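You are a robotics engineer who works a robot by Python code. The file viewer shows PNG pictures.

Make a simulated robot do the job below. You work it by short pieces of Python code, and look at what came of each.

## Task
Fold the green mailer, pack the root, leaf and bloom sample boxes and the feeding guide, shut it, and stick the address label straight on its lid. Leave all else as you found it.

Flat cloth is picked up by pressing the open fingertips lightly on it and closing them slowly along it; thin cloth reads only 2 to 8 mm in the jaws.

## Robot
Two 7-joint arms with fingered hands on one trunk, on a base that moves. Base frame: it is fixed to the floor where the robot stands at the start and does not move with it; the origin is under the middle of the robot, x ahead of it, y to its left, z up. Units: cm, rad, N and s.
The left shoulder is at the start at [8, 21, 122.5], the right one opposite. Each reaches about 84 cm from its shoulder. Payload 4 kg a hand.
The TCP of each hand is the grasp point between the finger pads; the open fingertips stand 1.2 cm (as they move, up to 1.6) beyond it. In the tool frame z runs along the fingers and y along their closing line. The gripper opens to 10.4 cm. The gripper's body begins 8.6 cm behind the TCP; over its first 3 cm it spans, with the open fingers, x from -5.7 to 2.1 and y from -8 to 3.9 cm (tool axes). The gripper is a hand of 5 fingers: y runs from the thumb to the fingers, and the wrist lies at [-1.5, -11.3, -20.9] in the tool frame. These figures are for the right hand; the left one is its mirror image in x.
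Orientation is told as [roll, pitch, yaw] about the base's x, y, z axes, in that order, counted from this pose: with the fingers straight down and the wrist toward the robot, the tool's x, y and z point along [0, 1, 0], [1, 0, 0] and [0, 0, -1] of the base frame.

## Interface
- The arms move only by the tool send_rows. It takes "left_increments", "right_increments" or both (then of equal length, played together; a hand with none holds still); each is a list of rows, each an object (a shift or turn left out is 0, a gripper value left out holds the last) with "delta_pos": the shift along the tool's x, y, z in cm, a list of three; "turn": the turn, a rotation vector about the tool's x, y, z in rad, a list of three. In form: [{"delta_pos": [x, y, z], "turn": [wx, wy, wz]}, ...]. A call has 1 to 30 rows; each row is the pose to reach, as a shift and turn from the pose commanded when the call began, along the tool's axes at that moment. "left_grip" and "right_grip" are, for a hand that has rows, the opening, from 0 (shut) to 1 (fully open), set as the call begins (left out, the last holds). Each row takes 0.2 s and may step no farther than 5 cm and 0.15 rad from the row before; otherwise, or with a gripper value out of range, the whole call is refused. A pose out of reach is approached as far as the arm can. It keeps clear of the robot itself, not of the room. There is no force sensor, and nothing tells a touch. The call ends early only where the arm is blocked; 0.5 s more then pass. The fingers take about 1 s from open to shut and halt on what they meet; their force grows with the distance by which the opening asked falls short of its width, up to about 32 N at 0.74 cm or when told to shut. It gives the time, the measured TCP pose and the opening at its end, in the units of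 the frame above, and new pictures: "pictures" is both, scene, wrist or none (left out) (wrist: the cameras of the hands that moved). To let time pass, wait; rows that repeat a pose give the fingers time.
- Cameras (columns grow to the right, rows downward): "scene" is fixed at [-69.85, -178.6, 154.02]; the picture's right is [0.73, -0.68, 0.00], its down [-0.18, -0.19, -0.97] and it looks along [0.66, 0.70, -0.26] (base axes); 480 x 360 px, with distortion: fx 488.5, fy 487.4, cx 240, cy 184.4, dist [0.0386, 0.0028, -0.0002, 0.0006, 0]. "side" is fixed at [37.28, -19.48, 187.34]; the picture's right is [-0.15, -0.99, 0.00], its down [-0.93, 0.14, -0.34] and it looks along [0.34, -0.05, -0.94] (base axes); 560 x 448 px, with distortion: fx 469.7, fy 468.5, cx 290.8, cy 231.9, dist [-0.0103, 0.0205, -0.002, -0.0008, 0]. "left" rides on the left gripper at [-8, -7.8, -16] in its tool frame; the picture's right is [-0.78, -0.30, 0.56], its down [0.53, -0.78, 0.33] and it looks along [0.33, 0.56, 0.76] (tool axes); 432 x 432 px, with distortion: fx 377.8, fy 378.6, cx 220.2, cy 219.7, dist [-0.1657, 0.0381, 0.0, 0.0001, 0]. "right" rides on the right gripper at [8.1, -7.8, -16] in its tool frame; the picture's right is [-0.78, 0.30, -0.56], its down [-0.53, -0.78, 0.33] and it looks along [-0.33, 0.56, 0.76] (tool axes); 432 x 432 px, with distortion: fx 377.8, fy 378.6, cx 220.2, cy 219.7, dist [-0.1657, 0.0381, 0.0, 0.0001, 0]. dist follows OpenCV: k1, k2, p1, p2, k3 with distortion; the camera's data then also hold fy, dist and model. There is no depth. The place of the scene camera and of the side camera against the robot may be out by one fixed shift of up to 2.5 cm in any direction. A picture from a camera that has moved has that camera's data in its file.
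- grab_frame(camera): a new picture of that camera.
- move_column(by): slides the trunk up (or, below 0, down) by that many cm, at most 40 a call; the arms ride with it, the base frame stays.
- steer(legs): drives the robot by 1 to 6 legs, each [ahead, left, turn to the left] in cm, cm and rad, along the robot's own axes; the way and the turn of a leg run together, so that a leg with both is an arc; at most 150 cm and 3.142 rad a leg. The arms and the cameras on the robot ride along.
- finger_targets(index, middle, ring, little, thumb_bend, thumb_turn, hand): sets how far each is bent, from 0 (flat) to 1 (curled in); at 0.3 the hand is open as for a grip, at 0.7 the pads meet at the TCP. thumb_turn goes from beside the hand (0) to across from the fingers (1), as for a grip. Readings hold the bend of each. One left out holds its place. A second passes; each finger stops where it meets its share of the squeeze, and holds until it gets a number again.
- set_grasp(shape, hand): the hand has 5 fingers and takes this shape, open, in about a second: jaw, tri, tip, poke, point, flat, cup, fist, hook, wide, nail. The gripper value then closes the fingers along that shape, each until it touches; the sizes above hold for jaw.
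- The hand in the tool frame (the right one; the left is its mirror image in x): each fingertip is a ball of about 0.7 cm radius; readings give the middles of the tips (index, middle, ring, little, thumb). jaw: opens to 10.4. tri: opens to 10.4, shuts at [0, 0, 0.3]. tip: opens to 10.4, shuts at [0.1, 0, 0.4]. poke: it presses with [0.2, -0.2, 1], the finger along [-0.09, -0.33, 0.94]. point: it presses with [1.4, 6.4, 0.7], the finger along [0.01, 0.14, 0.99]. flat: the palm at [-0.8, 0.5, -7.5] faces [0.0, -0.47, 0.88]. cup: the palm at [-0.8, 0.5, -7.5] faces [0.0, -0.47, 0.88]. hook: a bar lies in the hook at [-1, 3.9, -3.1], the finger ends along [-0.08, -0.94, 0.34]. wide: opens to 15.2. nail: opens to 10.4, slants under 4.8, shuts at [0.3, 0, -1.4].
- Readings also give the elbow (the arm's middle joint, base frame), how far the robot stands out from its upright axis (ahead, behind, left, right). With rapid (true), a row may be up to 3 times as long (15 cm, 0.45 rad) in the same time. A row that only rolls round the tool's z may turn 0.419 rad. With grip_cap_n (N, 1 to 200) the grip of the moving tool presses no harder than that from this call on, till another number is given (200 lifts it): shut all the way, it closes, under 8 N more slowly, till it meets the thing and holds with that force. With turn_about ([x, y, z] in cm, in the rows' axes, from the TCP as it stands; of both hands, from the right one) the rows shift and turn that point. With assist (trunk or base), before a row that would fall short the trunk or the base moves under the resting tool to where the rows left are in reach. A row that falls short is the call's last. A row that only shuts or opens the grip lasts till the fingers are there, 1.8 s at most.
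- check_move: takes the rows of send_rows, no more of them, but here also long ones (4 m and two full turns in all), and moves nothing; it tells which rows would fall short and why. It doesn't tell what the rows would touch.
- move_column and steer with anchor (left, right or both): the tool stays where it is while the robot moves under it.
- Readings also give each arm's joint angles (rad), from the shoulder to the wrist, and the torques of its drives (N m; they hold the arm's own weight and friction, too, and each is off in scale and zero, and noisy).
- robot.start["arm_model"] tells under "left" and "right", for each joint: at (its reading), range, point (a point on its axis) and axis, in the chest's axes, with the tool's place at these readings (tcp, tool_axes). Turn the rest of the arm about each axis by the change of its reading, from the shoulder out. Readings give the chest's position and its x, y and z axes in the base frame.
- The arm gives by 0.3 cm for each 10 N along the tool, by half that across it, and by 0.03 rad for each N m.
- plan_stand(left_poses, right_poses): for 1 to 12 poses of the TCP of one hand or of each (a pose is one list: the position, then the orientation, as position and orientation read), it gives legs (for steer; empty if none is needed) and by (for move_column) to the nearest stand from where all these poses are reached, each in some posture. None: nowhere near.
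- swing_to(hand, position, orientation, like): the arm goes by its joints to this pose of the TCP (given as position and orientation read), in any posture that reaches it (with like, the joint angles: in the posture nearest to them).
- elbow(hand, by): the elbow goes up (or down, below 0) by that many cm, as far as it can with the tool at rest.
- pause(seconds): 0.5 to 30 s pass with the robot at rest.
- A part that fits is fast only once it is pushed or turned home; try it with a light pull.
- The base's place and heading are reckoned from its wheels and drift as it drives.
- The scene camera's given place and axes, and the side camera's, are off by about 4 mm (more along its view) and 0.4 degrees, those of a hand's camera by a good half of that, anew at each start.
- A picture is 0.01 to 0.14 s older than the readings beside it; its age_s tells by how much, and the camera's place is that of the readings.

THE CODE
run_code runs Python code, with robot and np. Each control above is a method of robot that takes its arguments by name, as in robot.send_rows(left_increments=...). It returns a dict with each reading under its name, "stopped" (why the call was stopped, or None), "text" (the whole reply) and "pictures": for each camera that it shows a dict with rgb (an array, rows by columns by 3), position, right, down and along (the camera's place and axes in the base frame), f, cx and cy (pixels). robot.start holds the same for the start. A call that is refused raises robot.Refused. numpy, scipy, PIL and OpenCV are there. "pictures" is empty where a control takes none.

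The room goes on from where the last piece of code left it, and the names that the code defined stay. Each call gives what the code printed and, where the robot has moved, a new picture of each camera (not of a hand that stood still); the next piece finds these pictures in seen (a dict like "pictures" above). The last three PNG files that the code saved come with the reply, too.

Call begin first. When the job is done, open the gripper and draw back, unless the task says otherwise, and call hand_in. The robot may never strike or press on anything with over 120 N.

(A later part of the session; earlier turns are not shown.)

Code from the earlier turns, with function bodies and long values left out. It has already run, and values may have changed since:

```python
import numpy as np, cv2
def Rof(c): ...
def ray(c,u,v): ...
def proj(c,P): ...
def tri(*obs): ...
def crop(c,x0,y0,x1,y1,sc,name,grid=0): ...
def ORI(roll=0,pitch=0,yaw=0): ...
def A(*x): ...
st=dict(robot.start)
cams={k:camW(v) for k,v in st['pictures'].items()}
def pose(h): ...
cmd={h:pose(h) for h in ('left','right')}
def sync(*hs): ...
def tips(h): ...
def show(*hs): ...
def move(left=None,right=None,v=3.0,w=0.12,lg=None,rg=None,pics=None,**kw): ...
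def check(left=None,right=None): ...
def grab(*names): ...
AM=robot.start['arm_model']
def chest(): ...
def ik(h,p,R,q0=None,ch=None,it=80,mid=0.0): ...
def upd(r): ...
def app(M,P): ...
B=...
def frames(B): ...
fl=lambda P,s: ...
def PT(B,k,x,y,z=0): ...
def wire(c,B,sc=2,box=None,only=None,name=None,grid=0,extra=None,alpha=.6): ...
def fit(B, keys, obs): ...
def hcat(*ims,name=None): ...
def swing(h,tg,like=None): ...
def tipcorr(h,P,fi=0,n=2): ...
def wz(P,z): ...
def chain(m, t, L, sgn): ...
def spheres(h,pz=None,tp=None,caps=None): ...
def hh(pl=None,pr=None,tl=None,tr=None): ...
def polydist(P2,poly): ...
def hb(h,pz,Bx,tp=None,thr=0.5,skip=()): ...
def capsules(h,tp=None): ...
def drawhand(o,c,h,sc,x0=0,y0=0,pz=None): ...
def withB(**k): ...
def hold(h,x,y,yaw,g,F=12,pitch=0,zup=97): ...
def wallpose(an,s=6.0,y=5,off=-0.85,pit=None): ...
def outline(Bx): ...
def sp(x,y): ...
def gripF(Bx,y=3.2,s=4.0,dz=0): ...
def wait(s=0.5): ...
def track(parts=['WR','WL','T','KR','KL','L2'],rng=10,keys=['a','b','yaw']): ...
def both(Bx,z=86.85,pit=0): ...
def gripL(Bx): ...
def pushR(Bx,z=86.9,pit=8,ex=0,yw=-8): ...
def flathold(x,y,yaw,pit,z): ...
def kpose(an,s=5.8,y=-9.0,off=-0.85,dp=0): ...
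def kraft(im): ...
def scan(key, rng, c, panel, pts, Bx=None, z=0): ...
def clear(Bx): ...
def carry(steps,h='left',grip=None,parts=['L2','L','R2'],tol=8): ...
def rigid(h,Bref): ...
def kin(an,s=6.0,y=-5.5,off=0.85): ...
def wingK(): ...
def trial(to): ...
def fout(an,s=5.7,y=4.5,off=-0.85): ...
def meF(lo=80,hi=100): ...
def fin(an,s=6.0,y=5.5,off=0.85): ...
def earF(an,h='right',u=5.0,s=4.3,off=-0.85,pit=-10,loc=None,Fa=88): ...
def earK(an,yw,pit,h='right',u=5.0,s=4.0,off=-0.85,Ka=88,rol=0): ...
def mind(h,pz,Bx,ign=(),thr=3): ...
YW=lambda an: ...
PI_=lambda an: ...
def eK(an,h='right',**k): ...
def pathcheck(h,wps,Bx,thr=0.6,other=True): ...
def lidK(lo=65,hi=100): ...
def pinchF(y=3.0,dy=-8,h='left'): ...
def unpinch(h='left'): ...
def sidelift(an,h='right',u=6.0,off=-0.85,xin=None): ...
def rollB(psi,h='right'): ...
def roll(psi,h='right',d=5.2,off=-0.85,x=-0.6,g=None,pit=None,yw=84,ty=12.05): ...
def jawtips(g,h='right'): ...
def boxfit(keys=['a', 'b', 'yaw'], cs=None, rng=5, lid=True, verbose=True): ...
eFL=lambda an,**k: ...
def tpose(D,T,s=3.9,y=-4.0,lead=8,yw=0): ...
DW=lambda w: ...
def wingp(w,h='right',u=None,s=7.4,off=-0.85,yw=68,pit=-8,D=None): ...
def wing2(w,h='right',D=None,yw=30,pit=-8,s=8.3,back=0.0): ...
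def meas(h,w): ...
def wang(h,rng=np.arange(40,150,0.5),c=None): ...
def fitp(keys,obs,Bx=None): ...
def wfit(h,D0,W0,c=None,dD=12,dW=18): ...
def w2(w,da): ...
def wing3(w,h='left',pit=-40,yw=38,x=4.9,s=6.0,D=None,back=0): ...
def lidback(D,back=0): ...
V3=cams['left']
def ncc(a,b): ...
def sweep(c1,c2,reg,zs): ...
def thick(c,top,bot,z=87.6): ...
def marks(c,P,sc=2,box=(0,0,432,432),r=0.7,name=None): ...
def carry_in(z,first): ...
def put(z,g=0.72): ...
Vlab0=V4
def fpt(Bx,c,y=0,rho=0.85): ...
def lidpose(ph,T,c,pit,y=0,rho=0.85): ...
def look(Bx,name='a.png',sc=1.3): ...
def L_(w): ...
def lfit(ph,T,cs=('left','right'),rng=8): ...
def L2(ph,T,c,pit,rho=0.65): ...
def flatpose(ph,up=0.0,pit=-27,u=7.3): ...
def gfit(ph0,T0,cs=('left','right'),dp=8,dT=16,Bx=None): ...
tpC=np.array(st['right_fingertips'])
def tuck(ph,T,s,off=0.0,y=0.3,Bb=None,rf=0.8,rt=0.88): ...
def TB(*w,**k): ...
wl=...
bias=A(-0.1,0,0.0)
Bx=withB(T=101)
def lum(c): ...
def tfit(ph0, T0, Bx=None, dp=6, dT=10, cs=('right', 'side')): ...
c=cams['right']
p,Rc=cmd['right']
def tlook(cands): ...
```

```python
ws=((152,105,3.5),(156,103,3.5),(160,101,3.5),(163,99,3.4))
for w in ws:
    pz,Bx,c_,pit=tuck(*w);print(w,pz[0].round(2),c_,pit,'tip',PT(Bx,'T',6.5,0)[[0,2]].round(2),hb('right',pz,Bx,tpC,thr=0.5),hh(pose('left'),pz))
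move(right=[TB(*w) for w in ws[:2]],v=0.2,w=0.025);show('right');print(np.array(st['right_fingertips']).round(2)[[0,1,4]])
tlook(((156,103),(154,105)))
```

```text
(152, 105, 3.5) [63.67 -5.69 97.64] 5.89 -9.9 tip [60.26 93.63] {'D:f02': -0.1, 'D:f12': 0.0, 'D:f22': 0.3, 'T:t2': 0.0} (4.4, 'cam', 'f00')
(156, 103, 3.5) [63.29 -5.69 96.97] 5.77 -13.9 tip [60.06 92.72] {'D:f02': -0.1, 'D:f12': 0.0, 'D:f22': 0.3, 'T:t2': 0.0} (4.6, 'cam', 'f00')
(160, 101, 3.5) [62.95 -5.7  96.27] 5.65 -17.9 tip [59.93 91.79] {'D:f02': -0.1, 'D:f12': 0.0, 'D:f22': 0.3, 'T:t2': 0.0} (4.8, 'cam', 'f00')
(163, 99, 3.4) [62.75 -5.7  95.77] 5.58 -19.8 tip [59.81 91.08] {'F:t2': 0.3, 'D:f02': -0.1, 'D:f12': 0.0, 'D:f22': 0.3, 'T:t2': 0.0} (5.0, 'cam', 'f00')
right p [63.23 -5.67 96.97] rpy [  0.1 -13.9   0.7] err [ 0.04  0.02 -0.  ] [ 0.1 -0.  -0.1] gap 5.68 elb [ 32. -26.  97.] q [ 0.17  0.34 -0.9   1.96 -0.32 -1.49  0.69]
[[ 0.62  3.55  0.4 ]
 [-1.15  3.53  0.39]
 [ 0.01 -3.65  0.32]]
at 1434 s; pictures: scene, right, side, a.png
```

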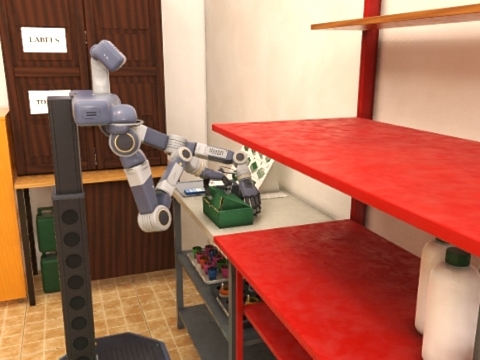

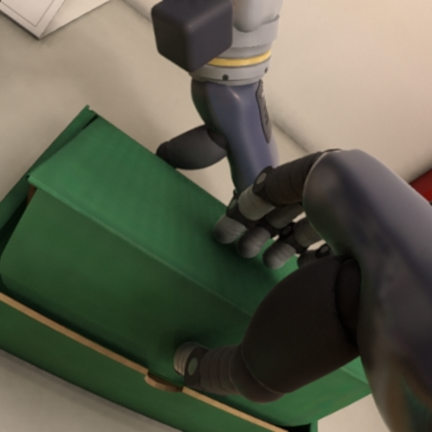

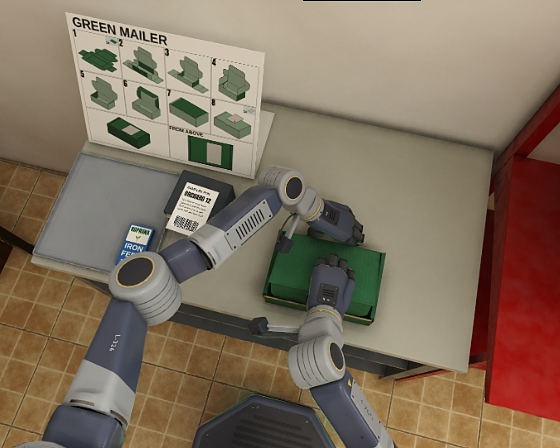

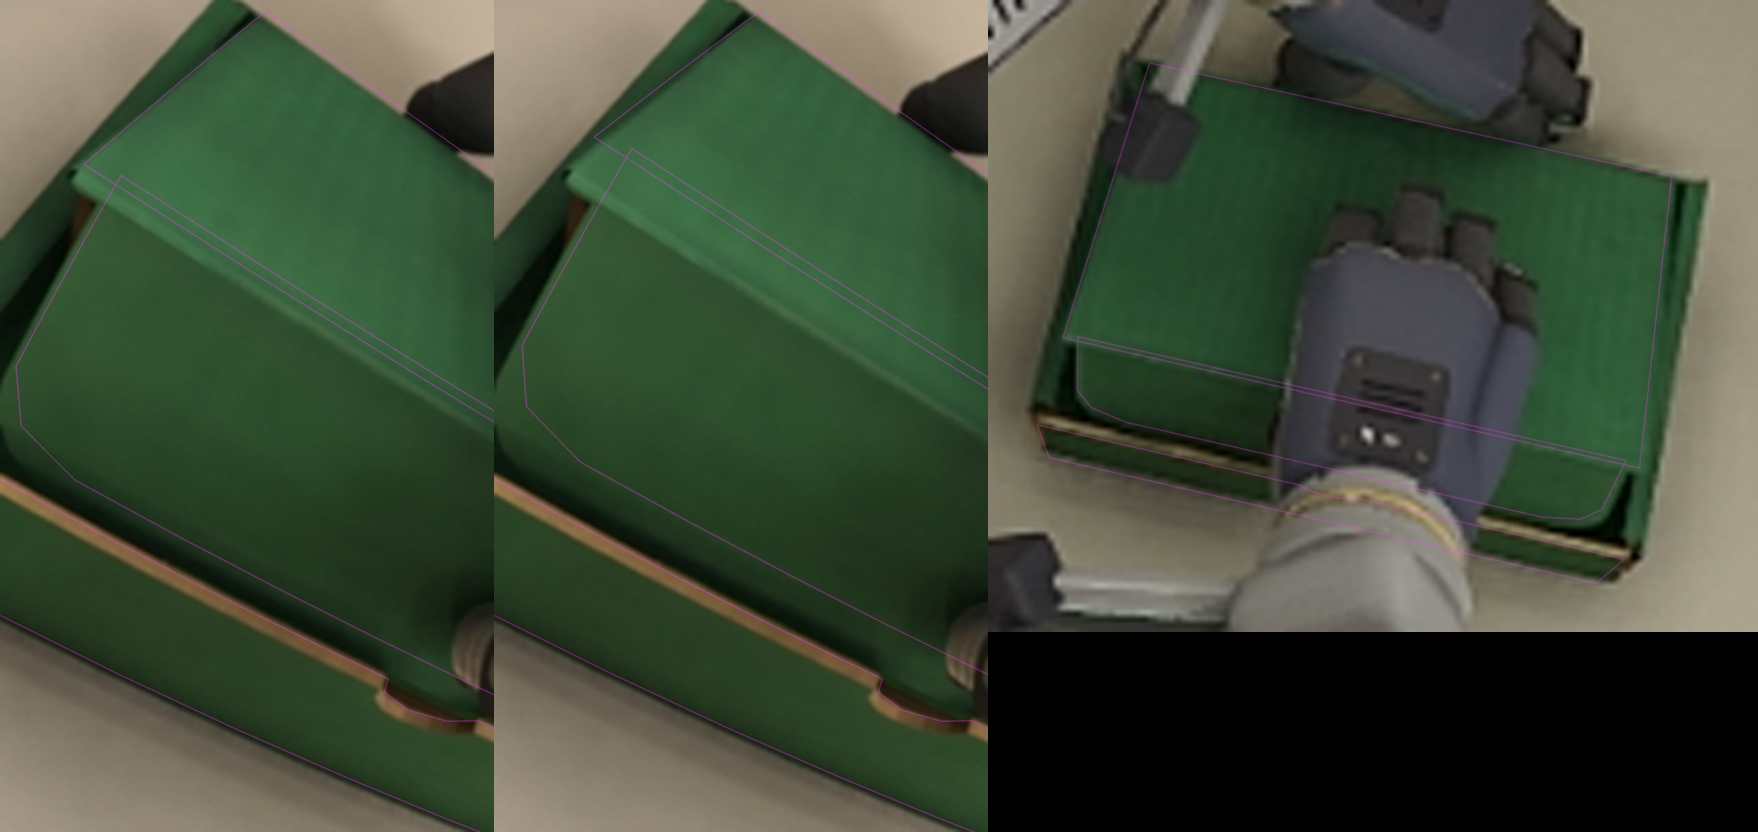

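```python
def LP(ph,c,pit,rho=0.8):
    pz=lidpose(ph,95,-c,pit,0.3,rho)[0];return (pz[0]+bias,pz[1])
seq=[LP(165,5.5,-12),LP(168,5.4,-7),LP(172,5.3,-2),LP(176,5.3,2),LP(180,5.3,4)]
for s_,ph,T_ in zip(seq,(165,168,172,176,180),(94,92,89,87,85)): print(hb('right',s_,withB(D=ph-B['K'],T=T_),tpC,thr=0.5),hh(pose('left'),s_))
print(check(right=[TB(*w) for w in ws[2:]]+seq).split('\n')[0])
move(right=[TB(*w) for w in ws[2:]],v=0.2,w=0.025);move(right=seq[:2],v=0.25,w=0.03);show('right');print(np.array(st['right_fingertips']).round(2)[[0,1,4]])
tlook(((168,92),(166,94)))
```

```text
{'D:f02': -0.1, 'D:f12': 0.0, 'D:f22': 0.3, 'T:t2': 0.5} (5.0, 'cam', 'f00')
{'D:f02': -0.1, 'D:f12': 0.0, 'D:f22': 0.3} (4.9, 'cam', 'palm')
{'D:f02': -0.1, 'D:f12': 0.0, 'D:f22': 0.3} (4.7, 'cam', 'palm')
{'D:f02': -0.1, 'D:f12': 0.0, 'D:f22': 0.4} (4.5, 'cam', 'palm')
{'D:f02': -0.1, 'D:f12': 0.0, 'D:f22': 0.4} (4.5, 'cam', 'palm')
every row is in reach
right p [62.24 -5.72 96.06] rpy [-0.  -7.1  0.7] err [ 0.13 -0.02  0.12] [ 0.  -0.1 -0.1] gap 5.63 elb [ 33. -26.  97.] q [ 0.13  0.39 -0.85  1.94 -0.21 -1.6   0.68]
[[ 0.67  3.66  0.42]
 [-1.1   3.47  0.34]
 [ 0.01 -3.57  0.36]]
at 1438 s; pictures: scene, right, side, a.png
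```

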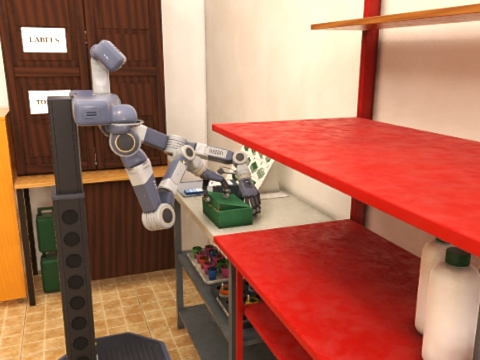

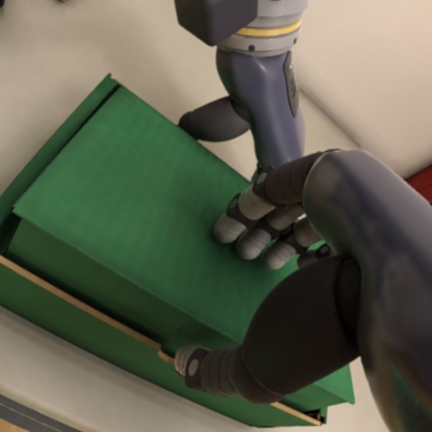

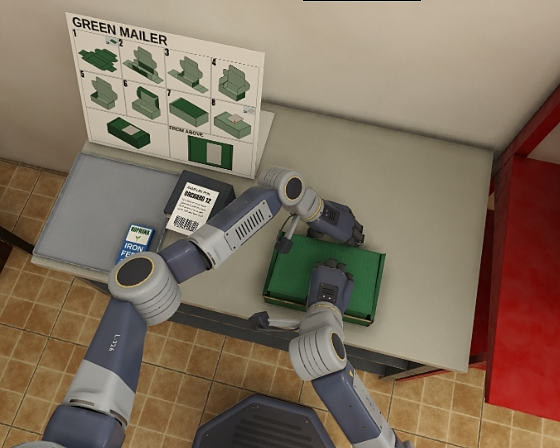

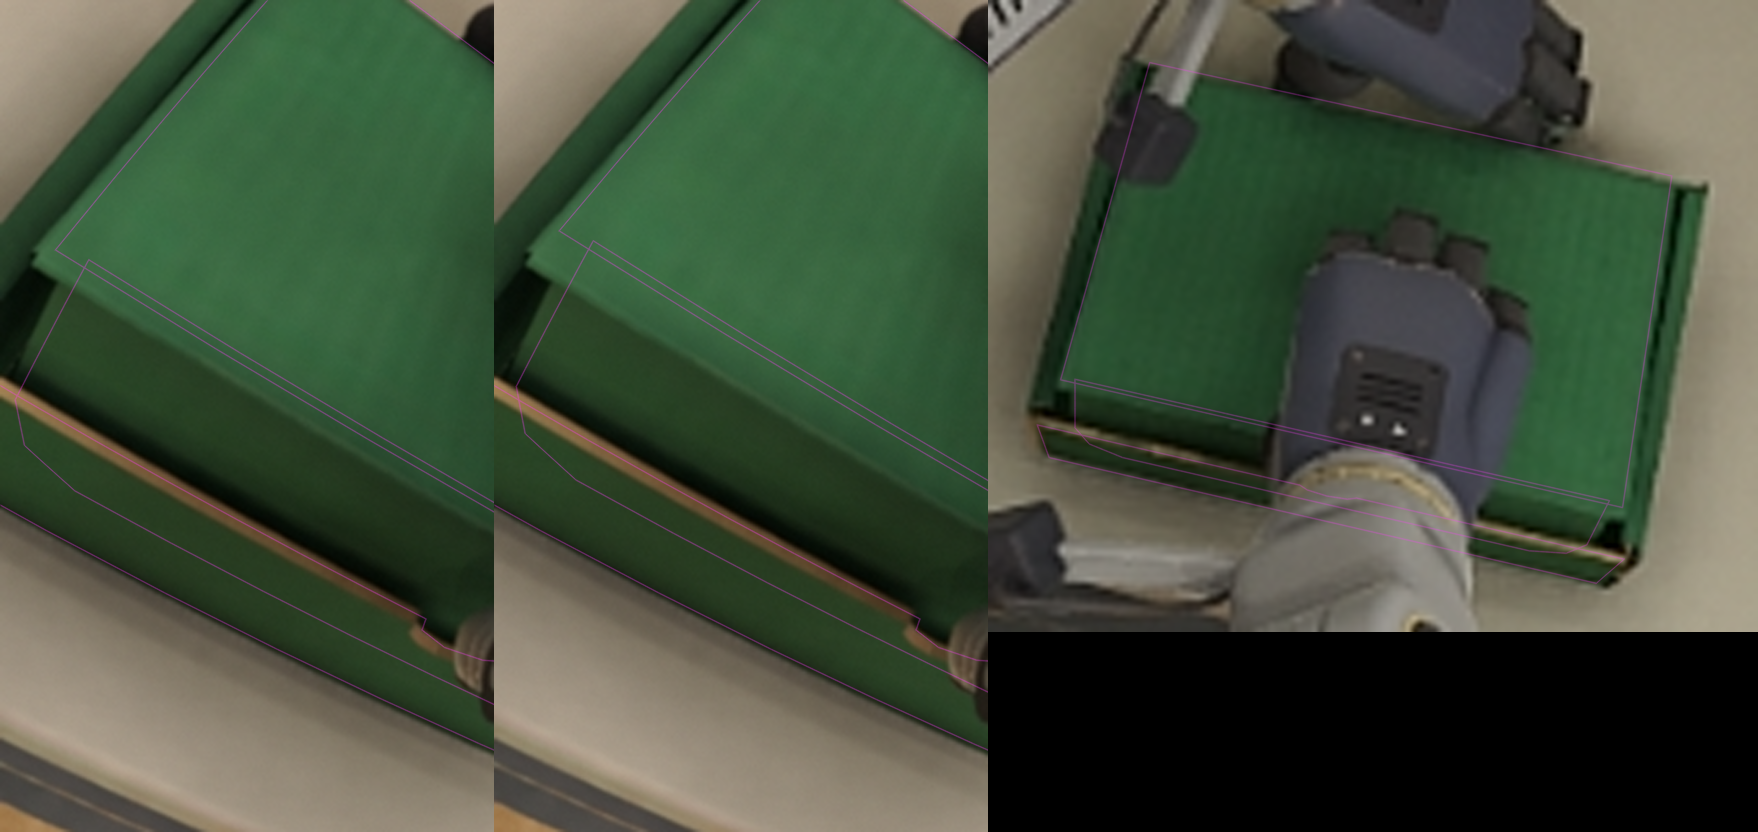

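```python
move(left=[wl[4],wl[3],wl[2]],v=1.5);move(left=[wl[1],wl[0],(A(56,12,98),ORI(0,-25,-32))],v=2.5,w=0.1)
move(right=seq[2:],v=0.25,w=0.03);show('right')
for dz in (-0.2,-0.4):
    p,Rc=seq[-1];move(right=(p+A(0,0,dz),Rc));print(dz,pose('right')[0],tips('right')[[0,1,4],2])
grab('left','right','side','scene');Bx=withB(D=180-B['K'],T=85)
hcat(wire(cams['left'],Bx,2,only=['D','F','L1','R1'],alpha=.3),wire(cams['right'],Bx,2,only=['D','F','L1','R1'],alpha=.3),name='a.png');crop(cams['scene'],180,160,280,240,9,'b.png');
```

```text
right p [61.75 -5.62 94.91] rpy [0.2 4.  0.6] err [0.03 0.1  0.  ] [ 0.2  0.  -0.2] gap 5.59 elb [ 37. -26.  98.] q [ 0.1   0.51 -0.79  1.83  0.   -1.73  0.68]
-0.2 [61.73 -5.65 94.75] [94.08 94.11 94.64]
-0.4 [61.88 -5.54 94.59] [93.92 93.95 94.48]
at 1447 s; pictures: scene, right, left, side, a.png, b.png
```

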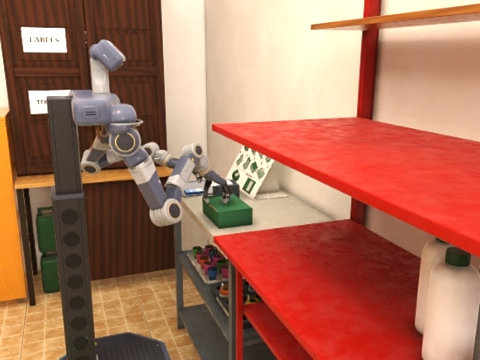

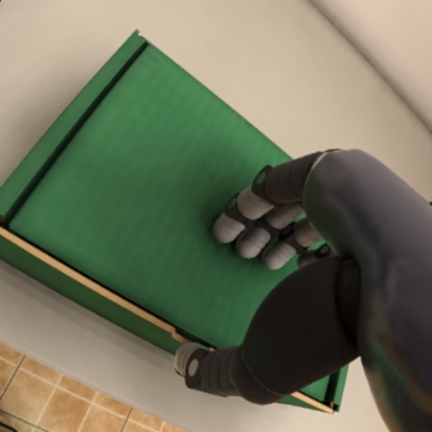

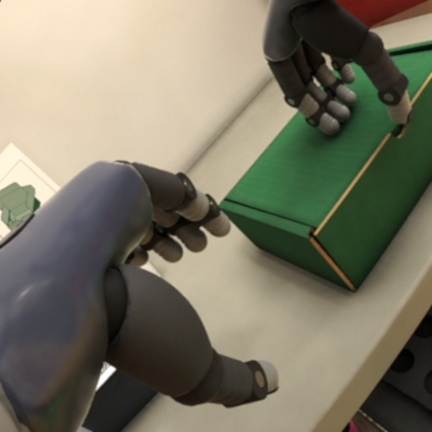

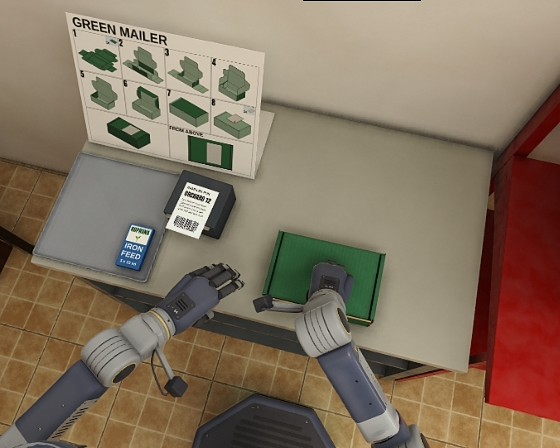

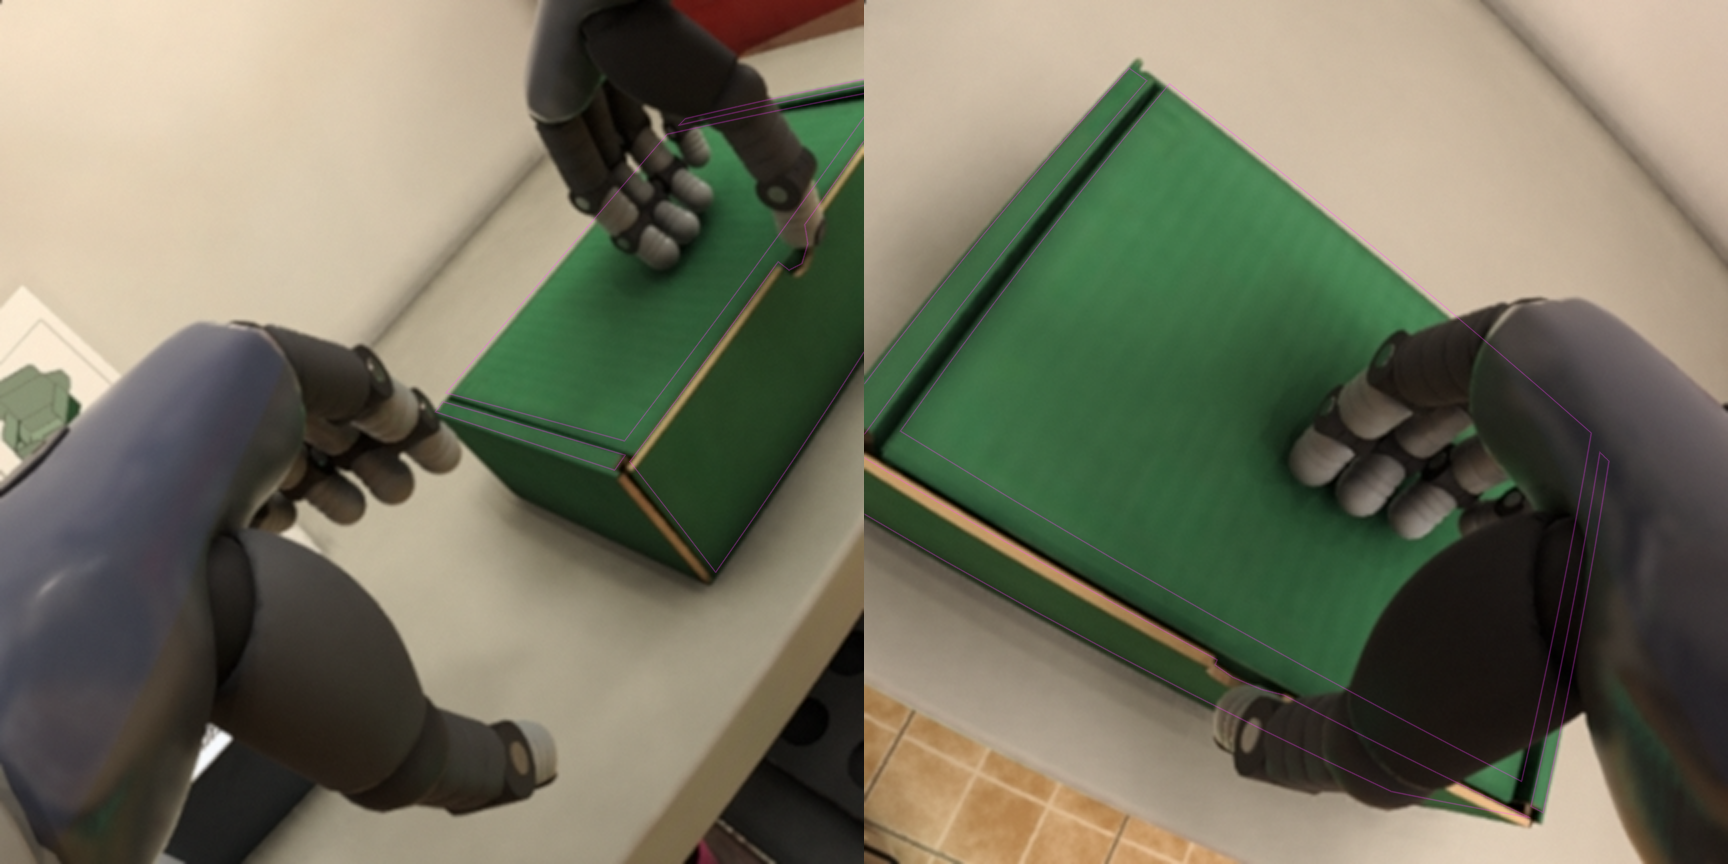

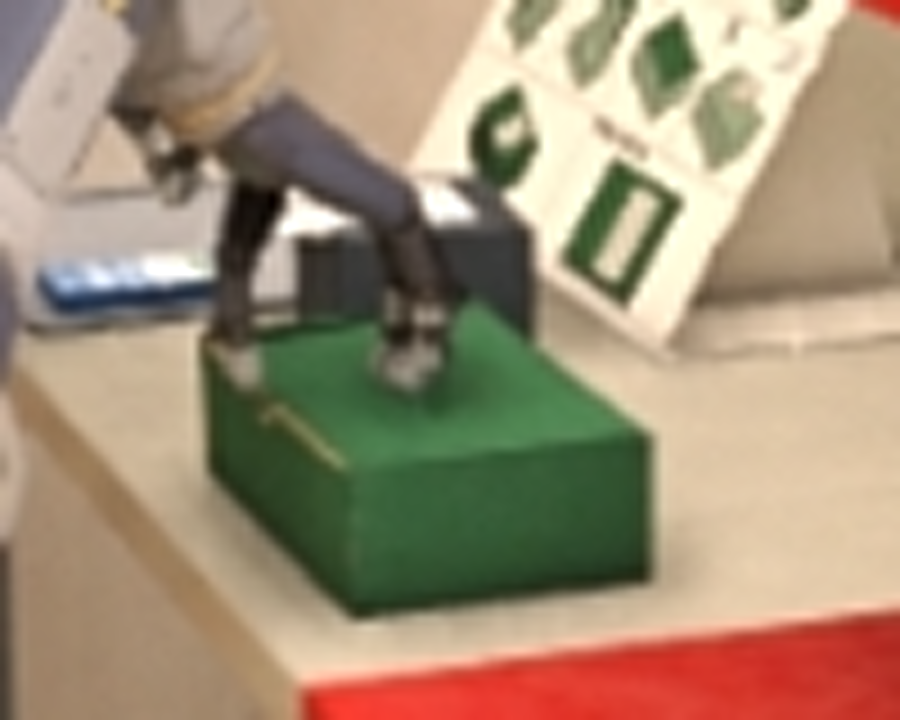

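```python
p,Rc=seq[-1]
for dz in (-0.55,-0.7):
    move(right=(p+A(0,0,dz),Rc));print(dz,pose('right')[0],tips('right')[[0,1,4],2])
wait(4);grab('left');Vc0=cams['left']
move(right=(p+A(0,0,1.2),Rc),v=0.1);wait(1);grab('left','right');Vc1=cams['left'];print(tips('right')[[0,1,4],2])
hcat(crop(Vc0,200,60,432,300,3.6,None),crop(Vc1,200,60,432,300,3.6,None),name='a.png');
```

```text
-0.55 [61.89 -5.56 94.58] [93.79 94.02 94.45]
-0.7 [61.93 -5.58 94.54] [93.86 93.93 94.39]
[95.32 95.38 95.94]
at 1457 s; pictures: scene, right, side, a.png
```

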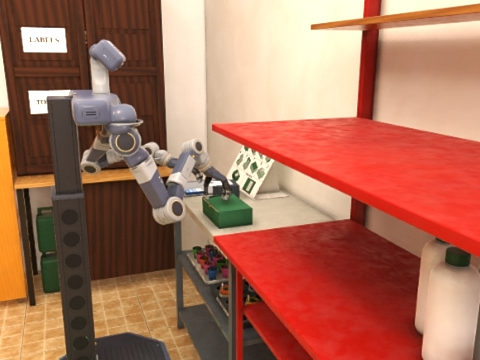

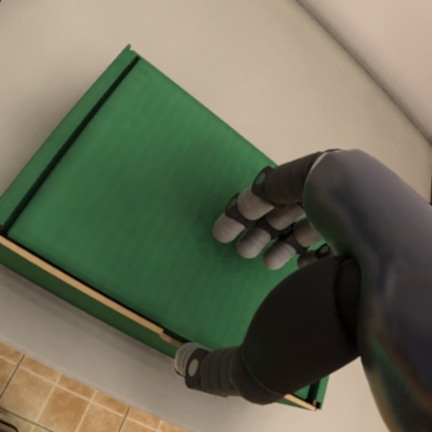

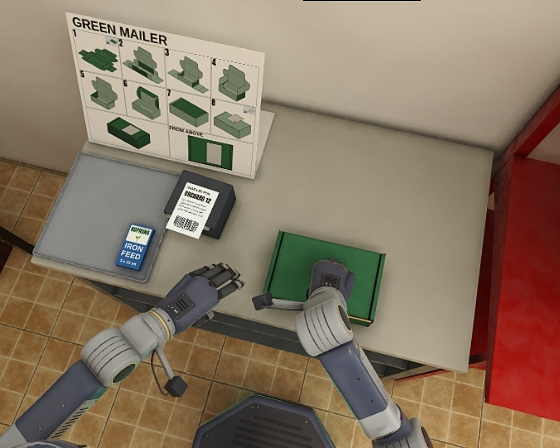

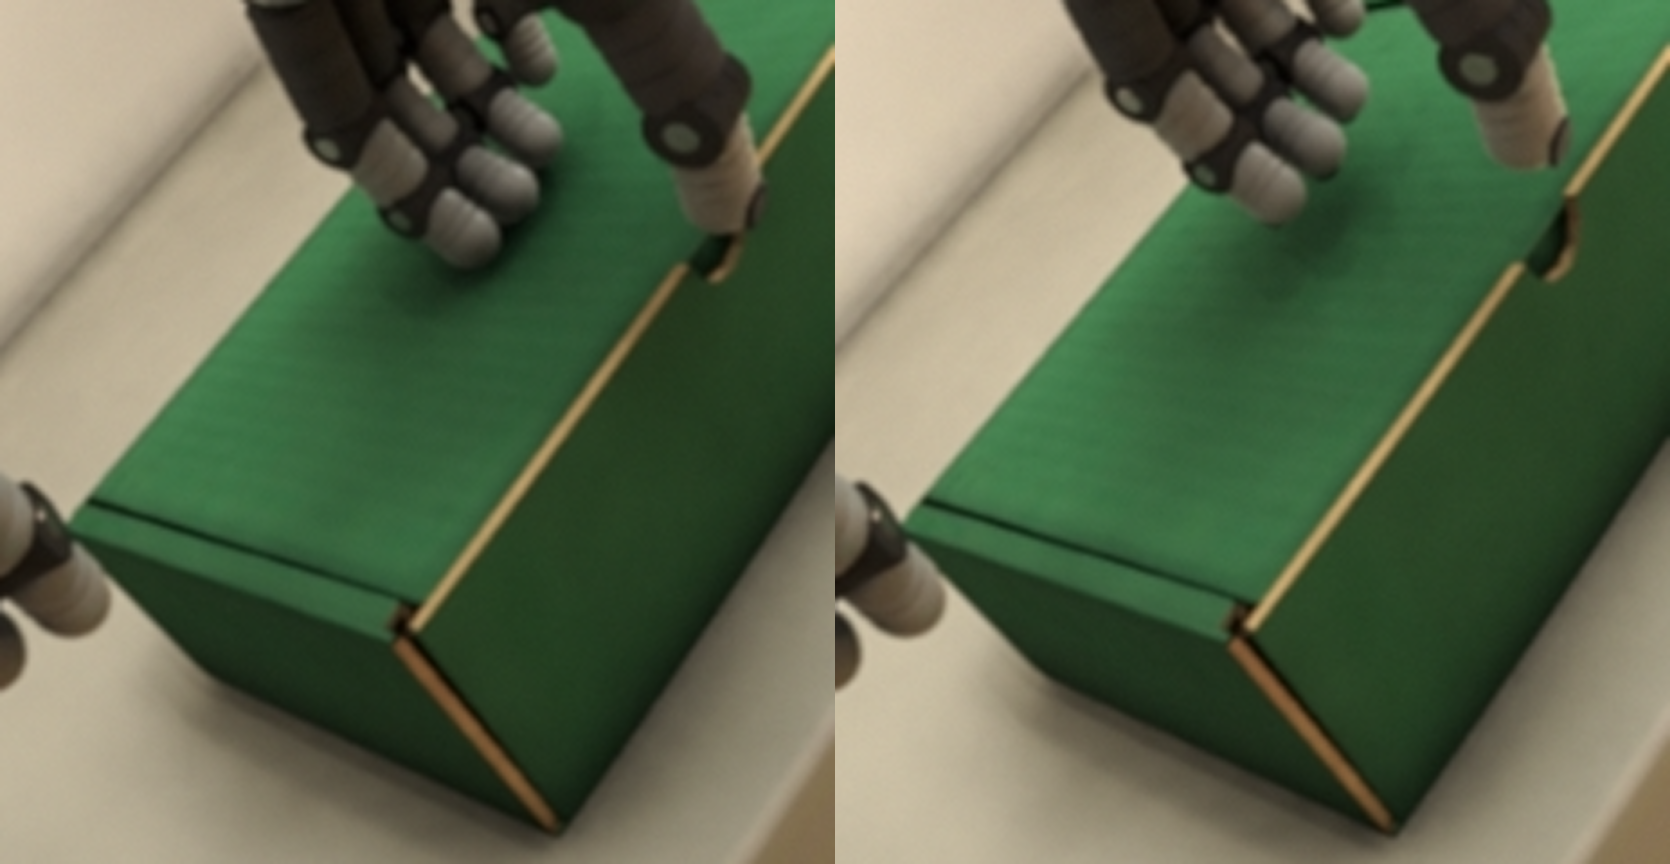

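```python
move(right=[(A(60,-10,100),ORI(0,-5,5)),(A(58,-22,101),ORI(0,-15,25))],v=2)
move(left=[(A(62,22,103),ORI(0,-20,-15)),(A(72,31,103),ORI(0,-22,-8))],v=2.5,lg=0.0);wait(0.6);grab('left');Vk=cams['left']
move(left=(A(62,33,98),ORI(0,-12,-10)),v=2.5);wait(0.6);grab('left','side','right');Vl1=cams['left']
hcat(crop(Vk,0,0,432,432,2,None,20),crop(Vl1,0,0,432,432,2,None,20),name='a.png');show()
```

```text
left p [62.26 32.87 97.82] rpy [ -0.2 -11.8 -10.1] err [ 0.26 -0.13 -0.18] [-0.1  0.2 -0.2] gap 0.01 elb [ 18.  44. 110.] q [ 1.71  1.05 -1.59  1.93  1.06 -0.87  0.01]
right p [ 58.05 -21.98 101.  ] rpy [  0.1 -15.2  24.8] err [0.05 0.02 0.  ] [ 0.1 -0.1 -0.2] gap 5.66 elb [ 25. -25.  96.] q [ 0.81  0.14 -0.5   2.24  0.62 -1.58 -0.46]
at 1470 s; pictures: scene, right, left, side, a.png
```

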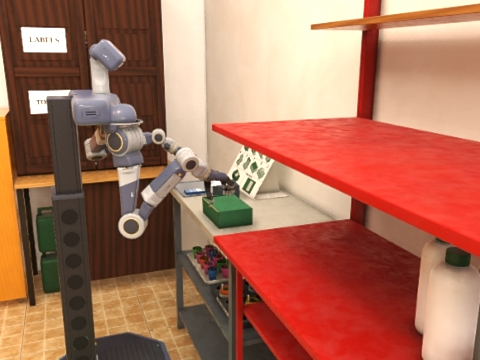

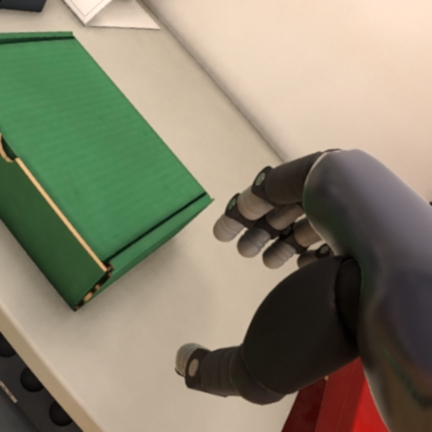

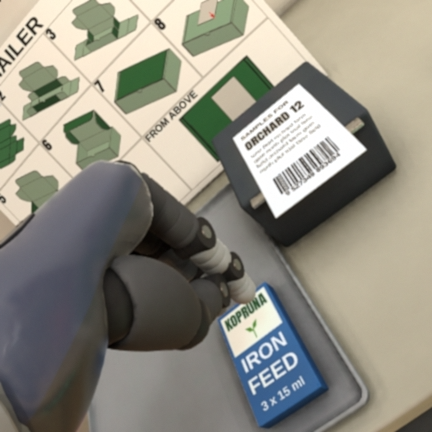

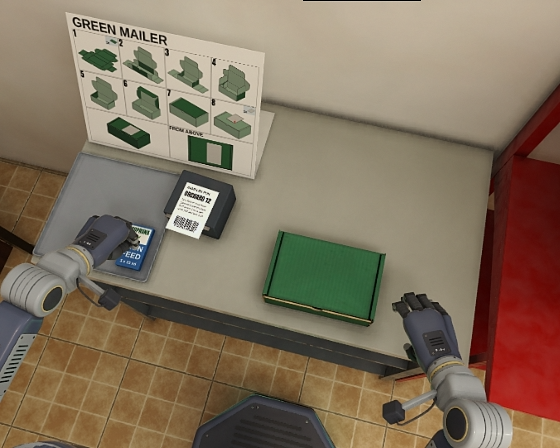

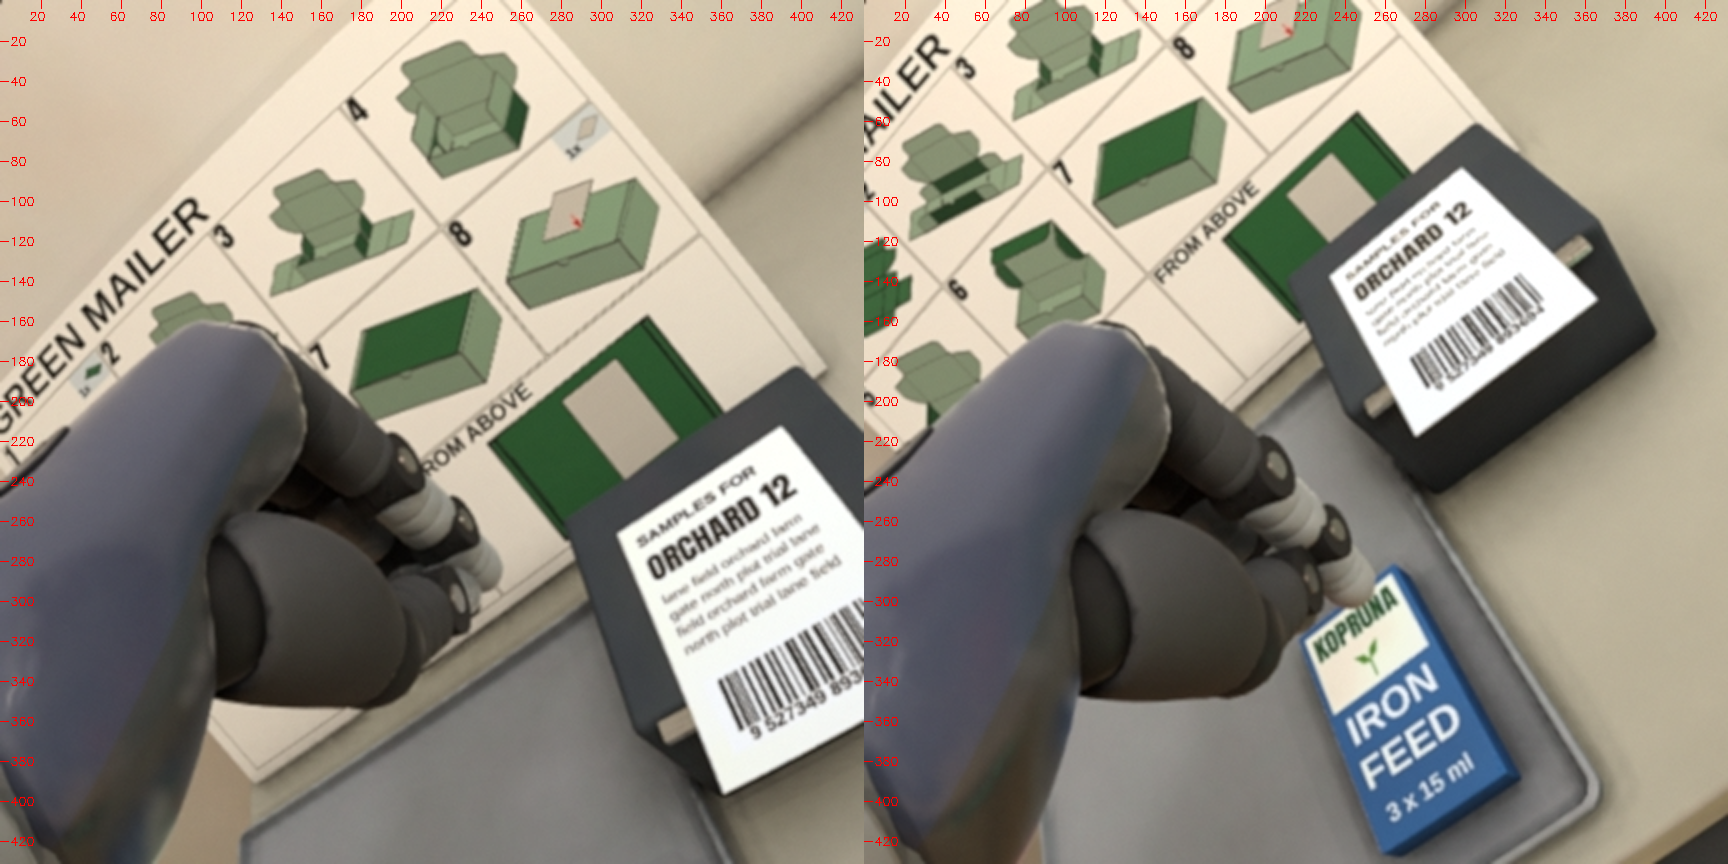

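```python
from scipy.ndimage import map_coordinates
def quad(c,uv,rng=3,n=24,chan=None,skip=()):
    # refine a bright quadrilateral: edge search in undistorted space, line fits, intersections; returns pixel corners
    G=cv2.GaussianBlur(c['rgb'].astype(np.float32).min(2) if chan is None else chan,(0,0),0.6);uv=np.array(uv,float)
    Rc_=Rof(c)
    def und(p): d=Rc_@ray(c,*p)[1];return d[:2]/d[2]
    def dis(q): return proj(c,c['position']+Rc_.T@A(q[0],q[1],1)*30)[0]
    U=[und(p) for p in uv];cen=uv.mean(0);Ls=[]
    for i in range(4):
        pts=[]
        for t in np.linspace(.08,.92,n):
            p=dis(U[i]*(1-t)+U[(i+1)%4]*t);d=uv[(i+1)%4]-uv[i];nn=A(-d[1],d[0])/np.linalg.norm(d)
            if nn@(p-cen)<0: nn=-nn
            ts=np.arange(-rng,rng+.01,.25);pr=map_coordinates(G,[p[1]+ts*nn[1],p[0]+ts*nn[0]],order=1,mode='nearest');g=-np.gradient(pr);j=g.argmax()
            if g[j]>5 and 1<j<len(ts)-2:
                w=np.clip(g[max(0,j-3):j+4],0,None);pts.append(und(p+nn*(w@ts[max(0,j-3):j+4])/w.sum()))
        pts=np.array(pts)
        if len(pts)<4 or i in skip: pts=np.array([U[i],U[(i+1)%4]])
        vx,vy,x0,y0=cv2.fitLine((pts*400).astype(np.float32),cv2.DIST_L1,0,.001,.001).ravel();Ls.append(np.cross([x0/400,y0/400,1],[x0/400+vx,y0/400+vy,1]))
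    out=[]
    for i in range(4): q=np.cross(Ls[i-1],Ls[i]);out.append(dis(q[:2]/q[2]))
    return np.array(out)
S_=cams['side']
q1=quad(Vl1,[(232.5,137),(298.5,84),(366,149),(276,218)]);q3=quad(V3,[(197,105.5),(246,50),(320.5,78.5),(260,150)])
g0=np.array([proj(S_,A(*p,93.5))[0] for p in ((79.9,27.9),(79.3,20.2),(67.8,21.2),(68.4,28.8))]);qs=quad(S_,quad(S_,g0,4));print(q1.round(1),qs.round(1))
LC=[tri((Vl1,*q1[i]),(V3,*q3[i]),(S_,*qs[i])) for i in range(4)];print(LC)
print([tri((Vl1,*q1[i]),(S_,*qs[i]))[0] for i in range(4)],[tri((Vl1,*q1[i]),(Vk,*u))[0] for i,u in ((0,(308,265.5)),(1,(390,213)),(3,(361,396.5)))])
LC=np.array([l[0] for l in LC]);print(np.linalg.norm(LC-np.roll(LC,1,0),axis=1),LC.mean(0))
hcat(crop(S_,160,110,270,250,6,None,10),crop(Vlab0,0,50,130,250,4,None,10),name='a.png');
```

```text
[[231.9 137.6]
 [298.3  83. ]
 [366.9 149.2]
 [275.2 218.3]] [[186.6 181.6]
 [218.8 192.1]
 [198.1 238.6]
 [164.9 227.4]]
[(array([79.85, 28.  , 93.62]), [0.12, 0.12, 0.19]), (array([79.13, 20.38, 93.63]), [0.13, 0.09, 0.18]), (array([67.8 , 21.44, 93.44]), [0.12, 0.05, 0.11]), (array([68.56, 29.13, 93.38]), [0.11, 0.08, 0.15])]
[array([79.74, 27.91, 93.74]), array([79.05, 20.34, 93.72]), array([67.76, 21.42, 93.54]), array([68.45, 29.04, 93.56])] [array([79.86, 27.94, 93.7 ]), array([78.69, 20.48, 94.03]), array([68.45, 29.06, 93.61])]
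[11.35  7.65 11.37  7.72] [73.83 24.74 93.52]
at 1470 s; pictures: a.png
```

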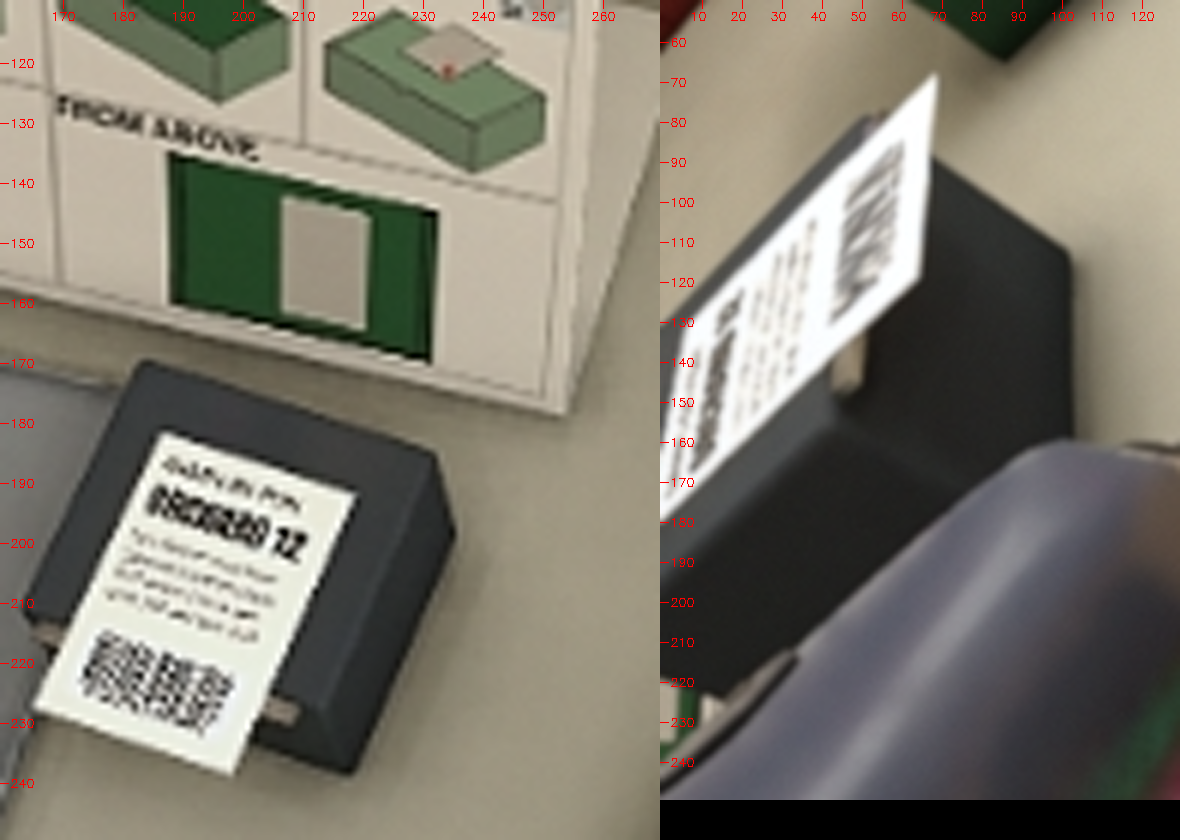

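```python
print(AM['left']['range'])
c0,C0=chest();print(c0)
seeds=[st['left_joint angles'],[0.3,0.3,0,1.5,0,0,0],[0.5,0.3,-0.5,1.5,1.0,0.5,0],[-0.3,0.3,0.5,1.5,-1,0.5,0],[0,0.3,0,1.5,1.5,0,-1],[0,0.3,0,1.5,-1.5,0,1]]
def bestik(h,p,R,d):
    out=[]
    for s in seeds:
        q,e,el,mg=ik(h,p,R,q0=s,ch=(c0+d,C0),mid=0.15,it=120)
        if e<0.1: out.append((round(mg,2),el.round(0).tolist(),q.round(2).tolist()))
    return max(out) if out else None
for d in (A(0,0,0),A(0,0,-8),A(-8,0,-8),A(-8,-10,-8)):
  for psi in (0,-25):
    print(d,psi);print('   pick',bestik('left',A(69,25.2,93.5),ORI(0,-78,-5.6+psi),d));print('   put ',bestik('left',A(62,-7.7,96.8),ORI(0,-75,0.8+psi),d))
```

```text
[[-1.8675, 1.8675], [-1.15192, 2.16421], [-2.56563, 2.56563], [0.03491, 2.56563], [-2.86234, 2.86234], [-2.00713, 2.00713], [-3.00197, 3.00197]]
[ 16.04  -2.09 125.43]
[0. 0. 0.] 0
   pick (1.07, [20.0, 18.0, 96.0], [-0.06, -0.08, 0.43, 1.28, -0.51, 0.93, 0.56])
   put  (0.81, [24.0, 19.0, 95.0], [-0.94, 0.06, -0.1, 1.31, 1.06, 1.19, -1.17])
[0. 0. 0.] -25
   pick (0.69, [25.0, 25.0, 96.0], [1.17, 0.23, -0.74, 1.02, -0.78, 1.29, 0.99])
   put  (1.01, [19.0, 22.0, 96.0], [-0.52, -0.14, -0.17, 1.48, 0.4, 0.67, -0.45])
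[ 0.  0. -8.] 0
   pick (0.98, [20.0, 15.0, 88.0], [0.88, -0.13, -0.4, 1.58, -0.83, 0.78, 0.88])
   put  (0.93, [24.0, 19.0, 87.0], [-0.84, 0.06, -0.21, 1.58, 1.18, 1.08, -1.43])
[ 0.  0. -8.] -25
   pick (0.74, [26.0, 20.0, 87.0], [0.46, 0.15, 0.2, 1.34, -1.11, 1.27, 1.32])
   put  (0.81, [18.0, 21.0, 88.0], [-0.25, -0.16, -0.41, 1.75, 0.51, 0.41, -0.63])
[-8.  0. -8.] 0
   pick (1.22, [19.0, 18.0, 87.0], [-0.1, 0.15, 0.49, 1.35, -0.77, 0.7, 0.78])
   put  (1.06, [20.0, 17.0, 88.0], [-0.55, 0.22, -0.34, 1.41, 1.2, 0.95, -1.35])
[-8.  0. -8.] -25
   pick (0.83, [24.0, 23.0, 89.0], [0.49, 0.38, 0.05, 1.06, -1.05, 1.17, 1.21])
   put  (1.01, [17.0, 21.0, 87.0], [0.22, 0.11, -0.84, 1.56, 0.61, 0.38, -0.58])
[ -8. -10.  -8.] 0
   pick (1.1, [23.0, 11.0, 88.0], [0.36, 0.29, 0.31, 1.18, -0.98, 0.91, 1.02])
   put  (0.93, [14.0, 10.0, 87.0], [0.23, -0.01, -0.81, 1.64, 1.01, 0.67, -1.15])
[ -8. -10.  -8.] -25
   pick (0.71, [23.0, 28.0, 96.0], [1.14, 0.79, -1.19, 0.75, -0.12, 1.19, 0.94])
   put  (0.89, [12.0, 8.0, 88.0], [0.6, -0.08, -0.76, 1.68, -0.68, 0.41, 0.68])
at 1470 s; pictures: none, as the robot has not moved
```

```python
wl=[(A(58,31,103),ORI(0,-30,-8)),(A(58,28,104),ORI(0,-60,-5.6)),(A(58,26.3,101),ORI(0,-78,-5.6))]
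if pathcheck('left',wl,B,thr=1):
    move(left=wl,v=2.5,w=0.1);show('left')
    upd(robot.elbow(hand='left',by=-12));sync('left');show('left')
    upd(robot.set_grasp(shape='tri',hand='left'))
    TR={}
    for g in (0.3,0.2,0.1):
        move(left=cmd['left'],lg=g,grip_cap_n=200);wait(0.8);TR[g]=np.array(st['left_fingertips']);print(g,st['left_finger_gap'],TR[g].round(2).tolist())
    move(left=cmd['left'],lg=0.0,grip_cap_n=8);wait(1.5);TR[0]=np.array(st['left_fingertips']);print(0,st['left_finger_gap'],TR[0].round(2).tolist())
    grab('left','scene');hcat(marks(cams['left'],tips('left'),2),crop(cams['scene'],130,120,280,250,6,None),name='a.png')
    print(check(left=[(A(69,25.2,93.5),ORI(0,-78,-5.6)),(A(60,25,98),ORI(0,-78,-5.6)),(A(60,10,100),ORI(0,-78,-2)),(A(62,-7.7,100),ORI(0,-75,0.8)),(A(62,-7.7,96.8),ORI(0,-75,0.8)),(A(55,-7.7,98),ORI(0,-75,0.8))]))
```

```text
left hits {} hands (37.9, 'cam', 'cam')
every row is in reach
left p [ 58.2   26.17 100.89] rpy [  0.5 -78.1  -6. ] err [ 0.2  -0.13 -0.11] [ 0.1 -0.1  0. ] gap 0.01 elb [21.  4. 99.] q [ 1.41 -0.46 -0.36  1.76  1.96 -1.3  -1.98]
left p [ 58.19  26.15 100.89] rpy [  0.4 -77.9  -6.3] err [0. 0. 0.] [0. 0. 0.] gap 0.01 elb [17.  7. 99.] q [ 1.08 -0.42 -0.18  1.76  2.09 -1.17 -2.04]
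0.3 2.97 [[-0.93, 2.3, 0.39], [0.89, 2.28, 0.47], [2.53, -0.68, -5.49], [3.68, -0.79, -6.23], [0.01, -2.33, 0.28]]
0.2 1.93 [[-0.9, 1.7, 0.48], [0.91, 1.86, 0.35], [2.53, -0.68, -5.49], [3.79, -0.8, -6.19], [-0.05, -1.74, 0.34]]
0.1 0.85 [[-0.88, 1.27, 0.46], [0.9, 1.18, 0.42], [2.53, -0.68, -5.49], [3.58, -0.8, -6.24], [0.07, -1.22, 0.27]]
0 0.0 [[-0.83, 0.53, 0.4], [1.05, 0.4, 0.3], [2.6, -0.51, -6.48], [3.78, -0.57, -6.96], [-0.01, -0.21, 0.23]]
left hand would fall short: row 4, 5, 6 (row 4: joint 2, 7 at its end (1 is at the shoulder); short by 3.1 cm and 0.017 rad; another posture of the arm reaches the last pose; with assist the robot looks for a place from which the rows are in reach)
left fingertips at the last pose, as now bent (base frame): [[48.0, -29.2, 98.4], [48.6, -27.5, 98.3], [42.8, -23.6, 99.2], [42.8, -22.3, 99.2], [48.0, -28.3, 97.8]]
at 1486 s; pictures: scene, left, side, a.png
```

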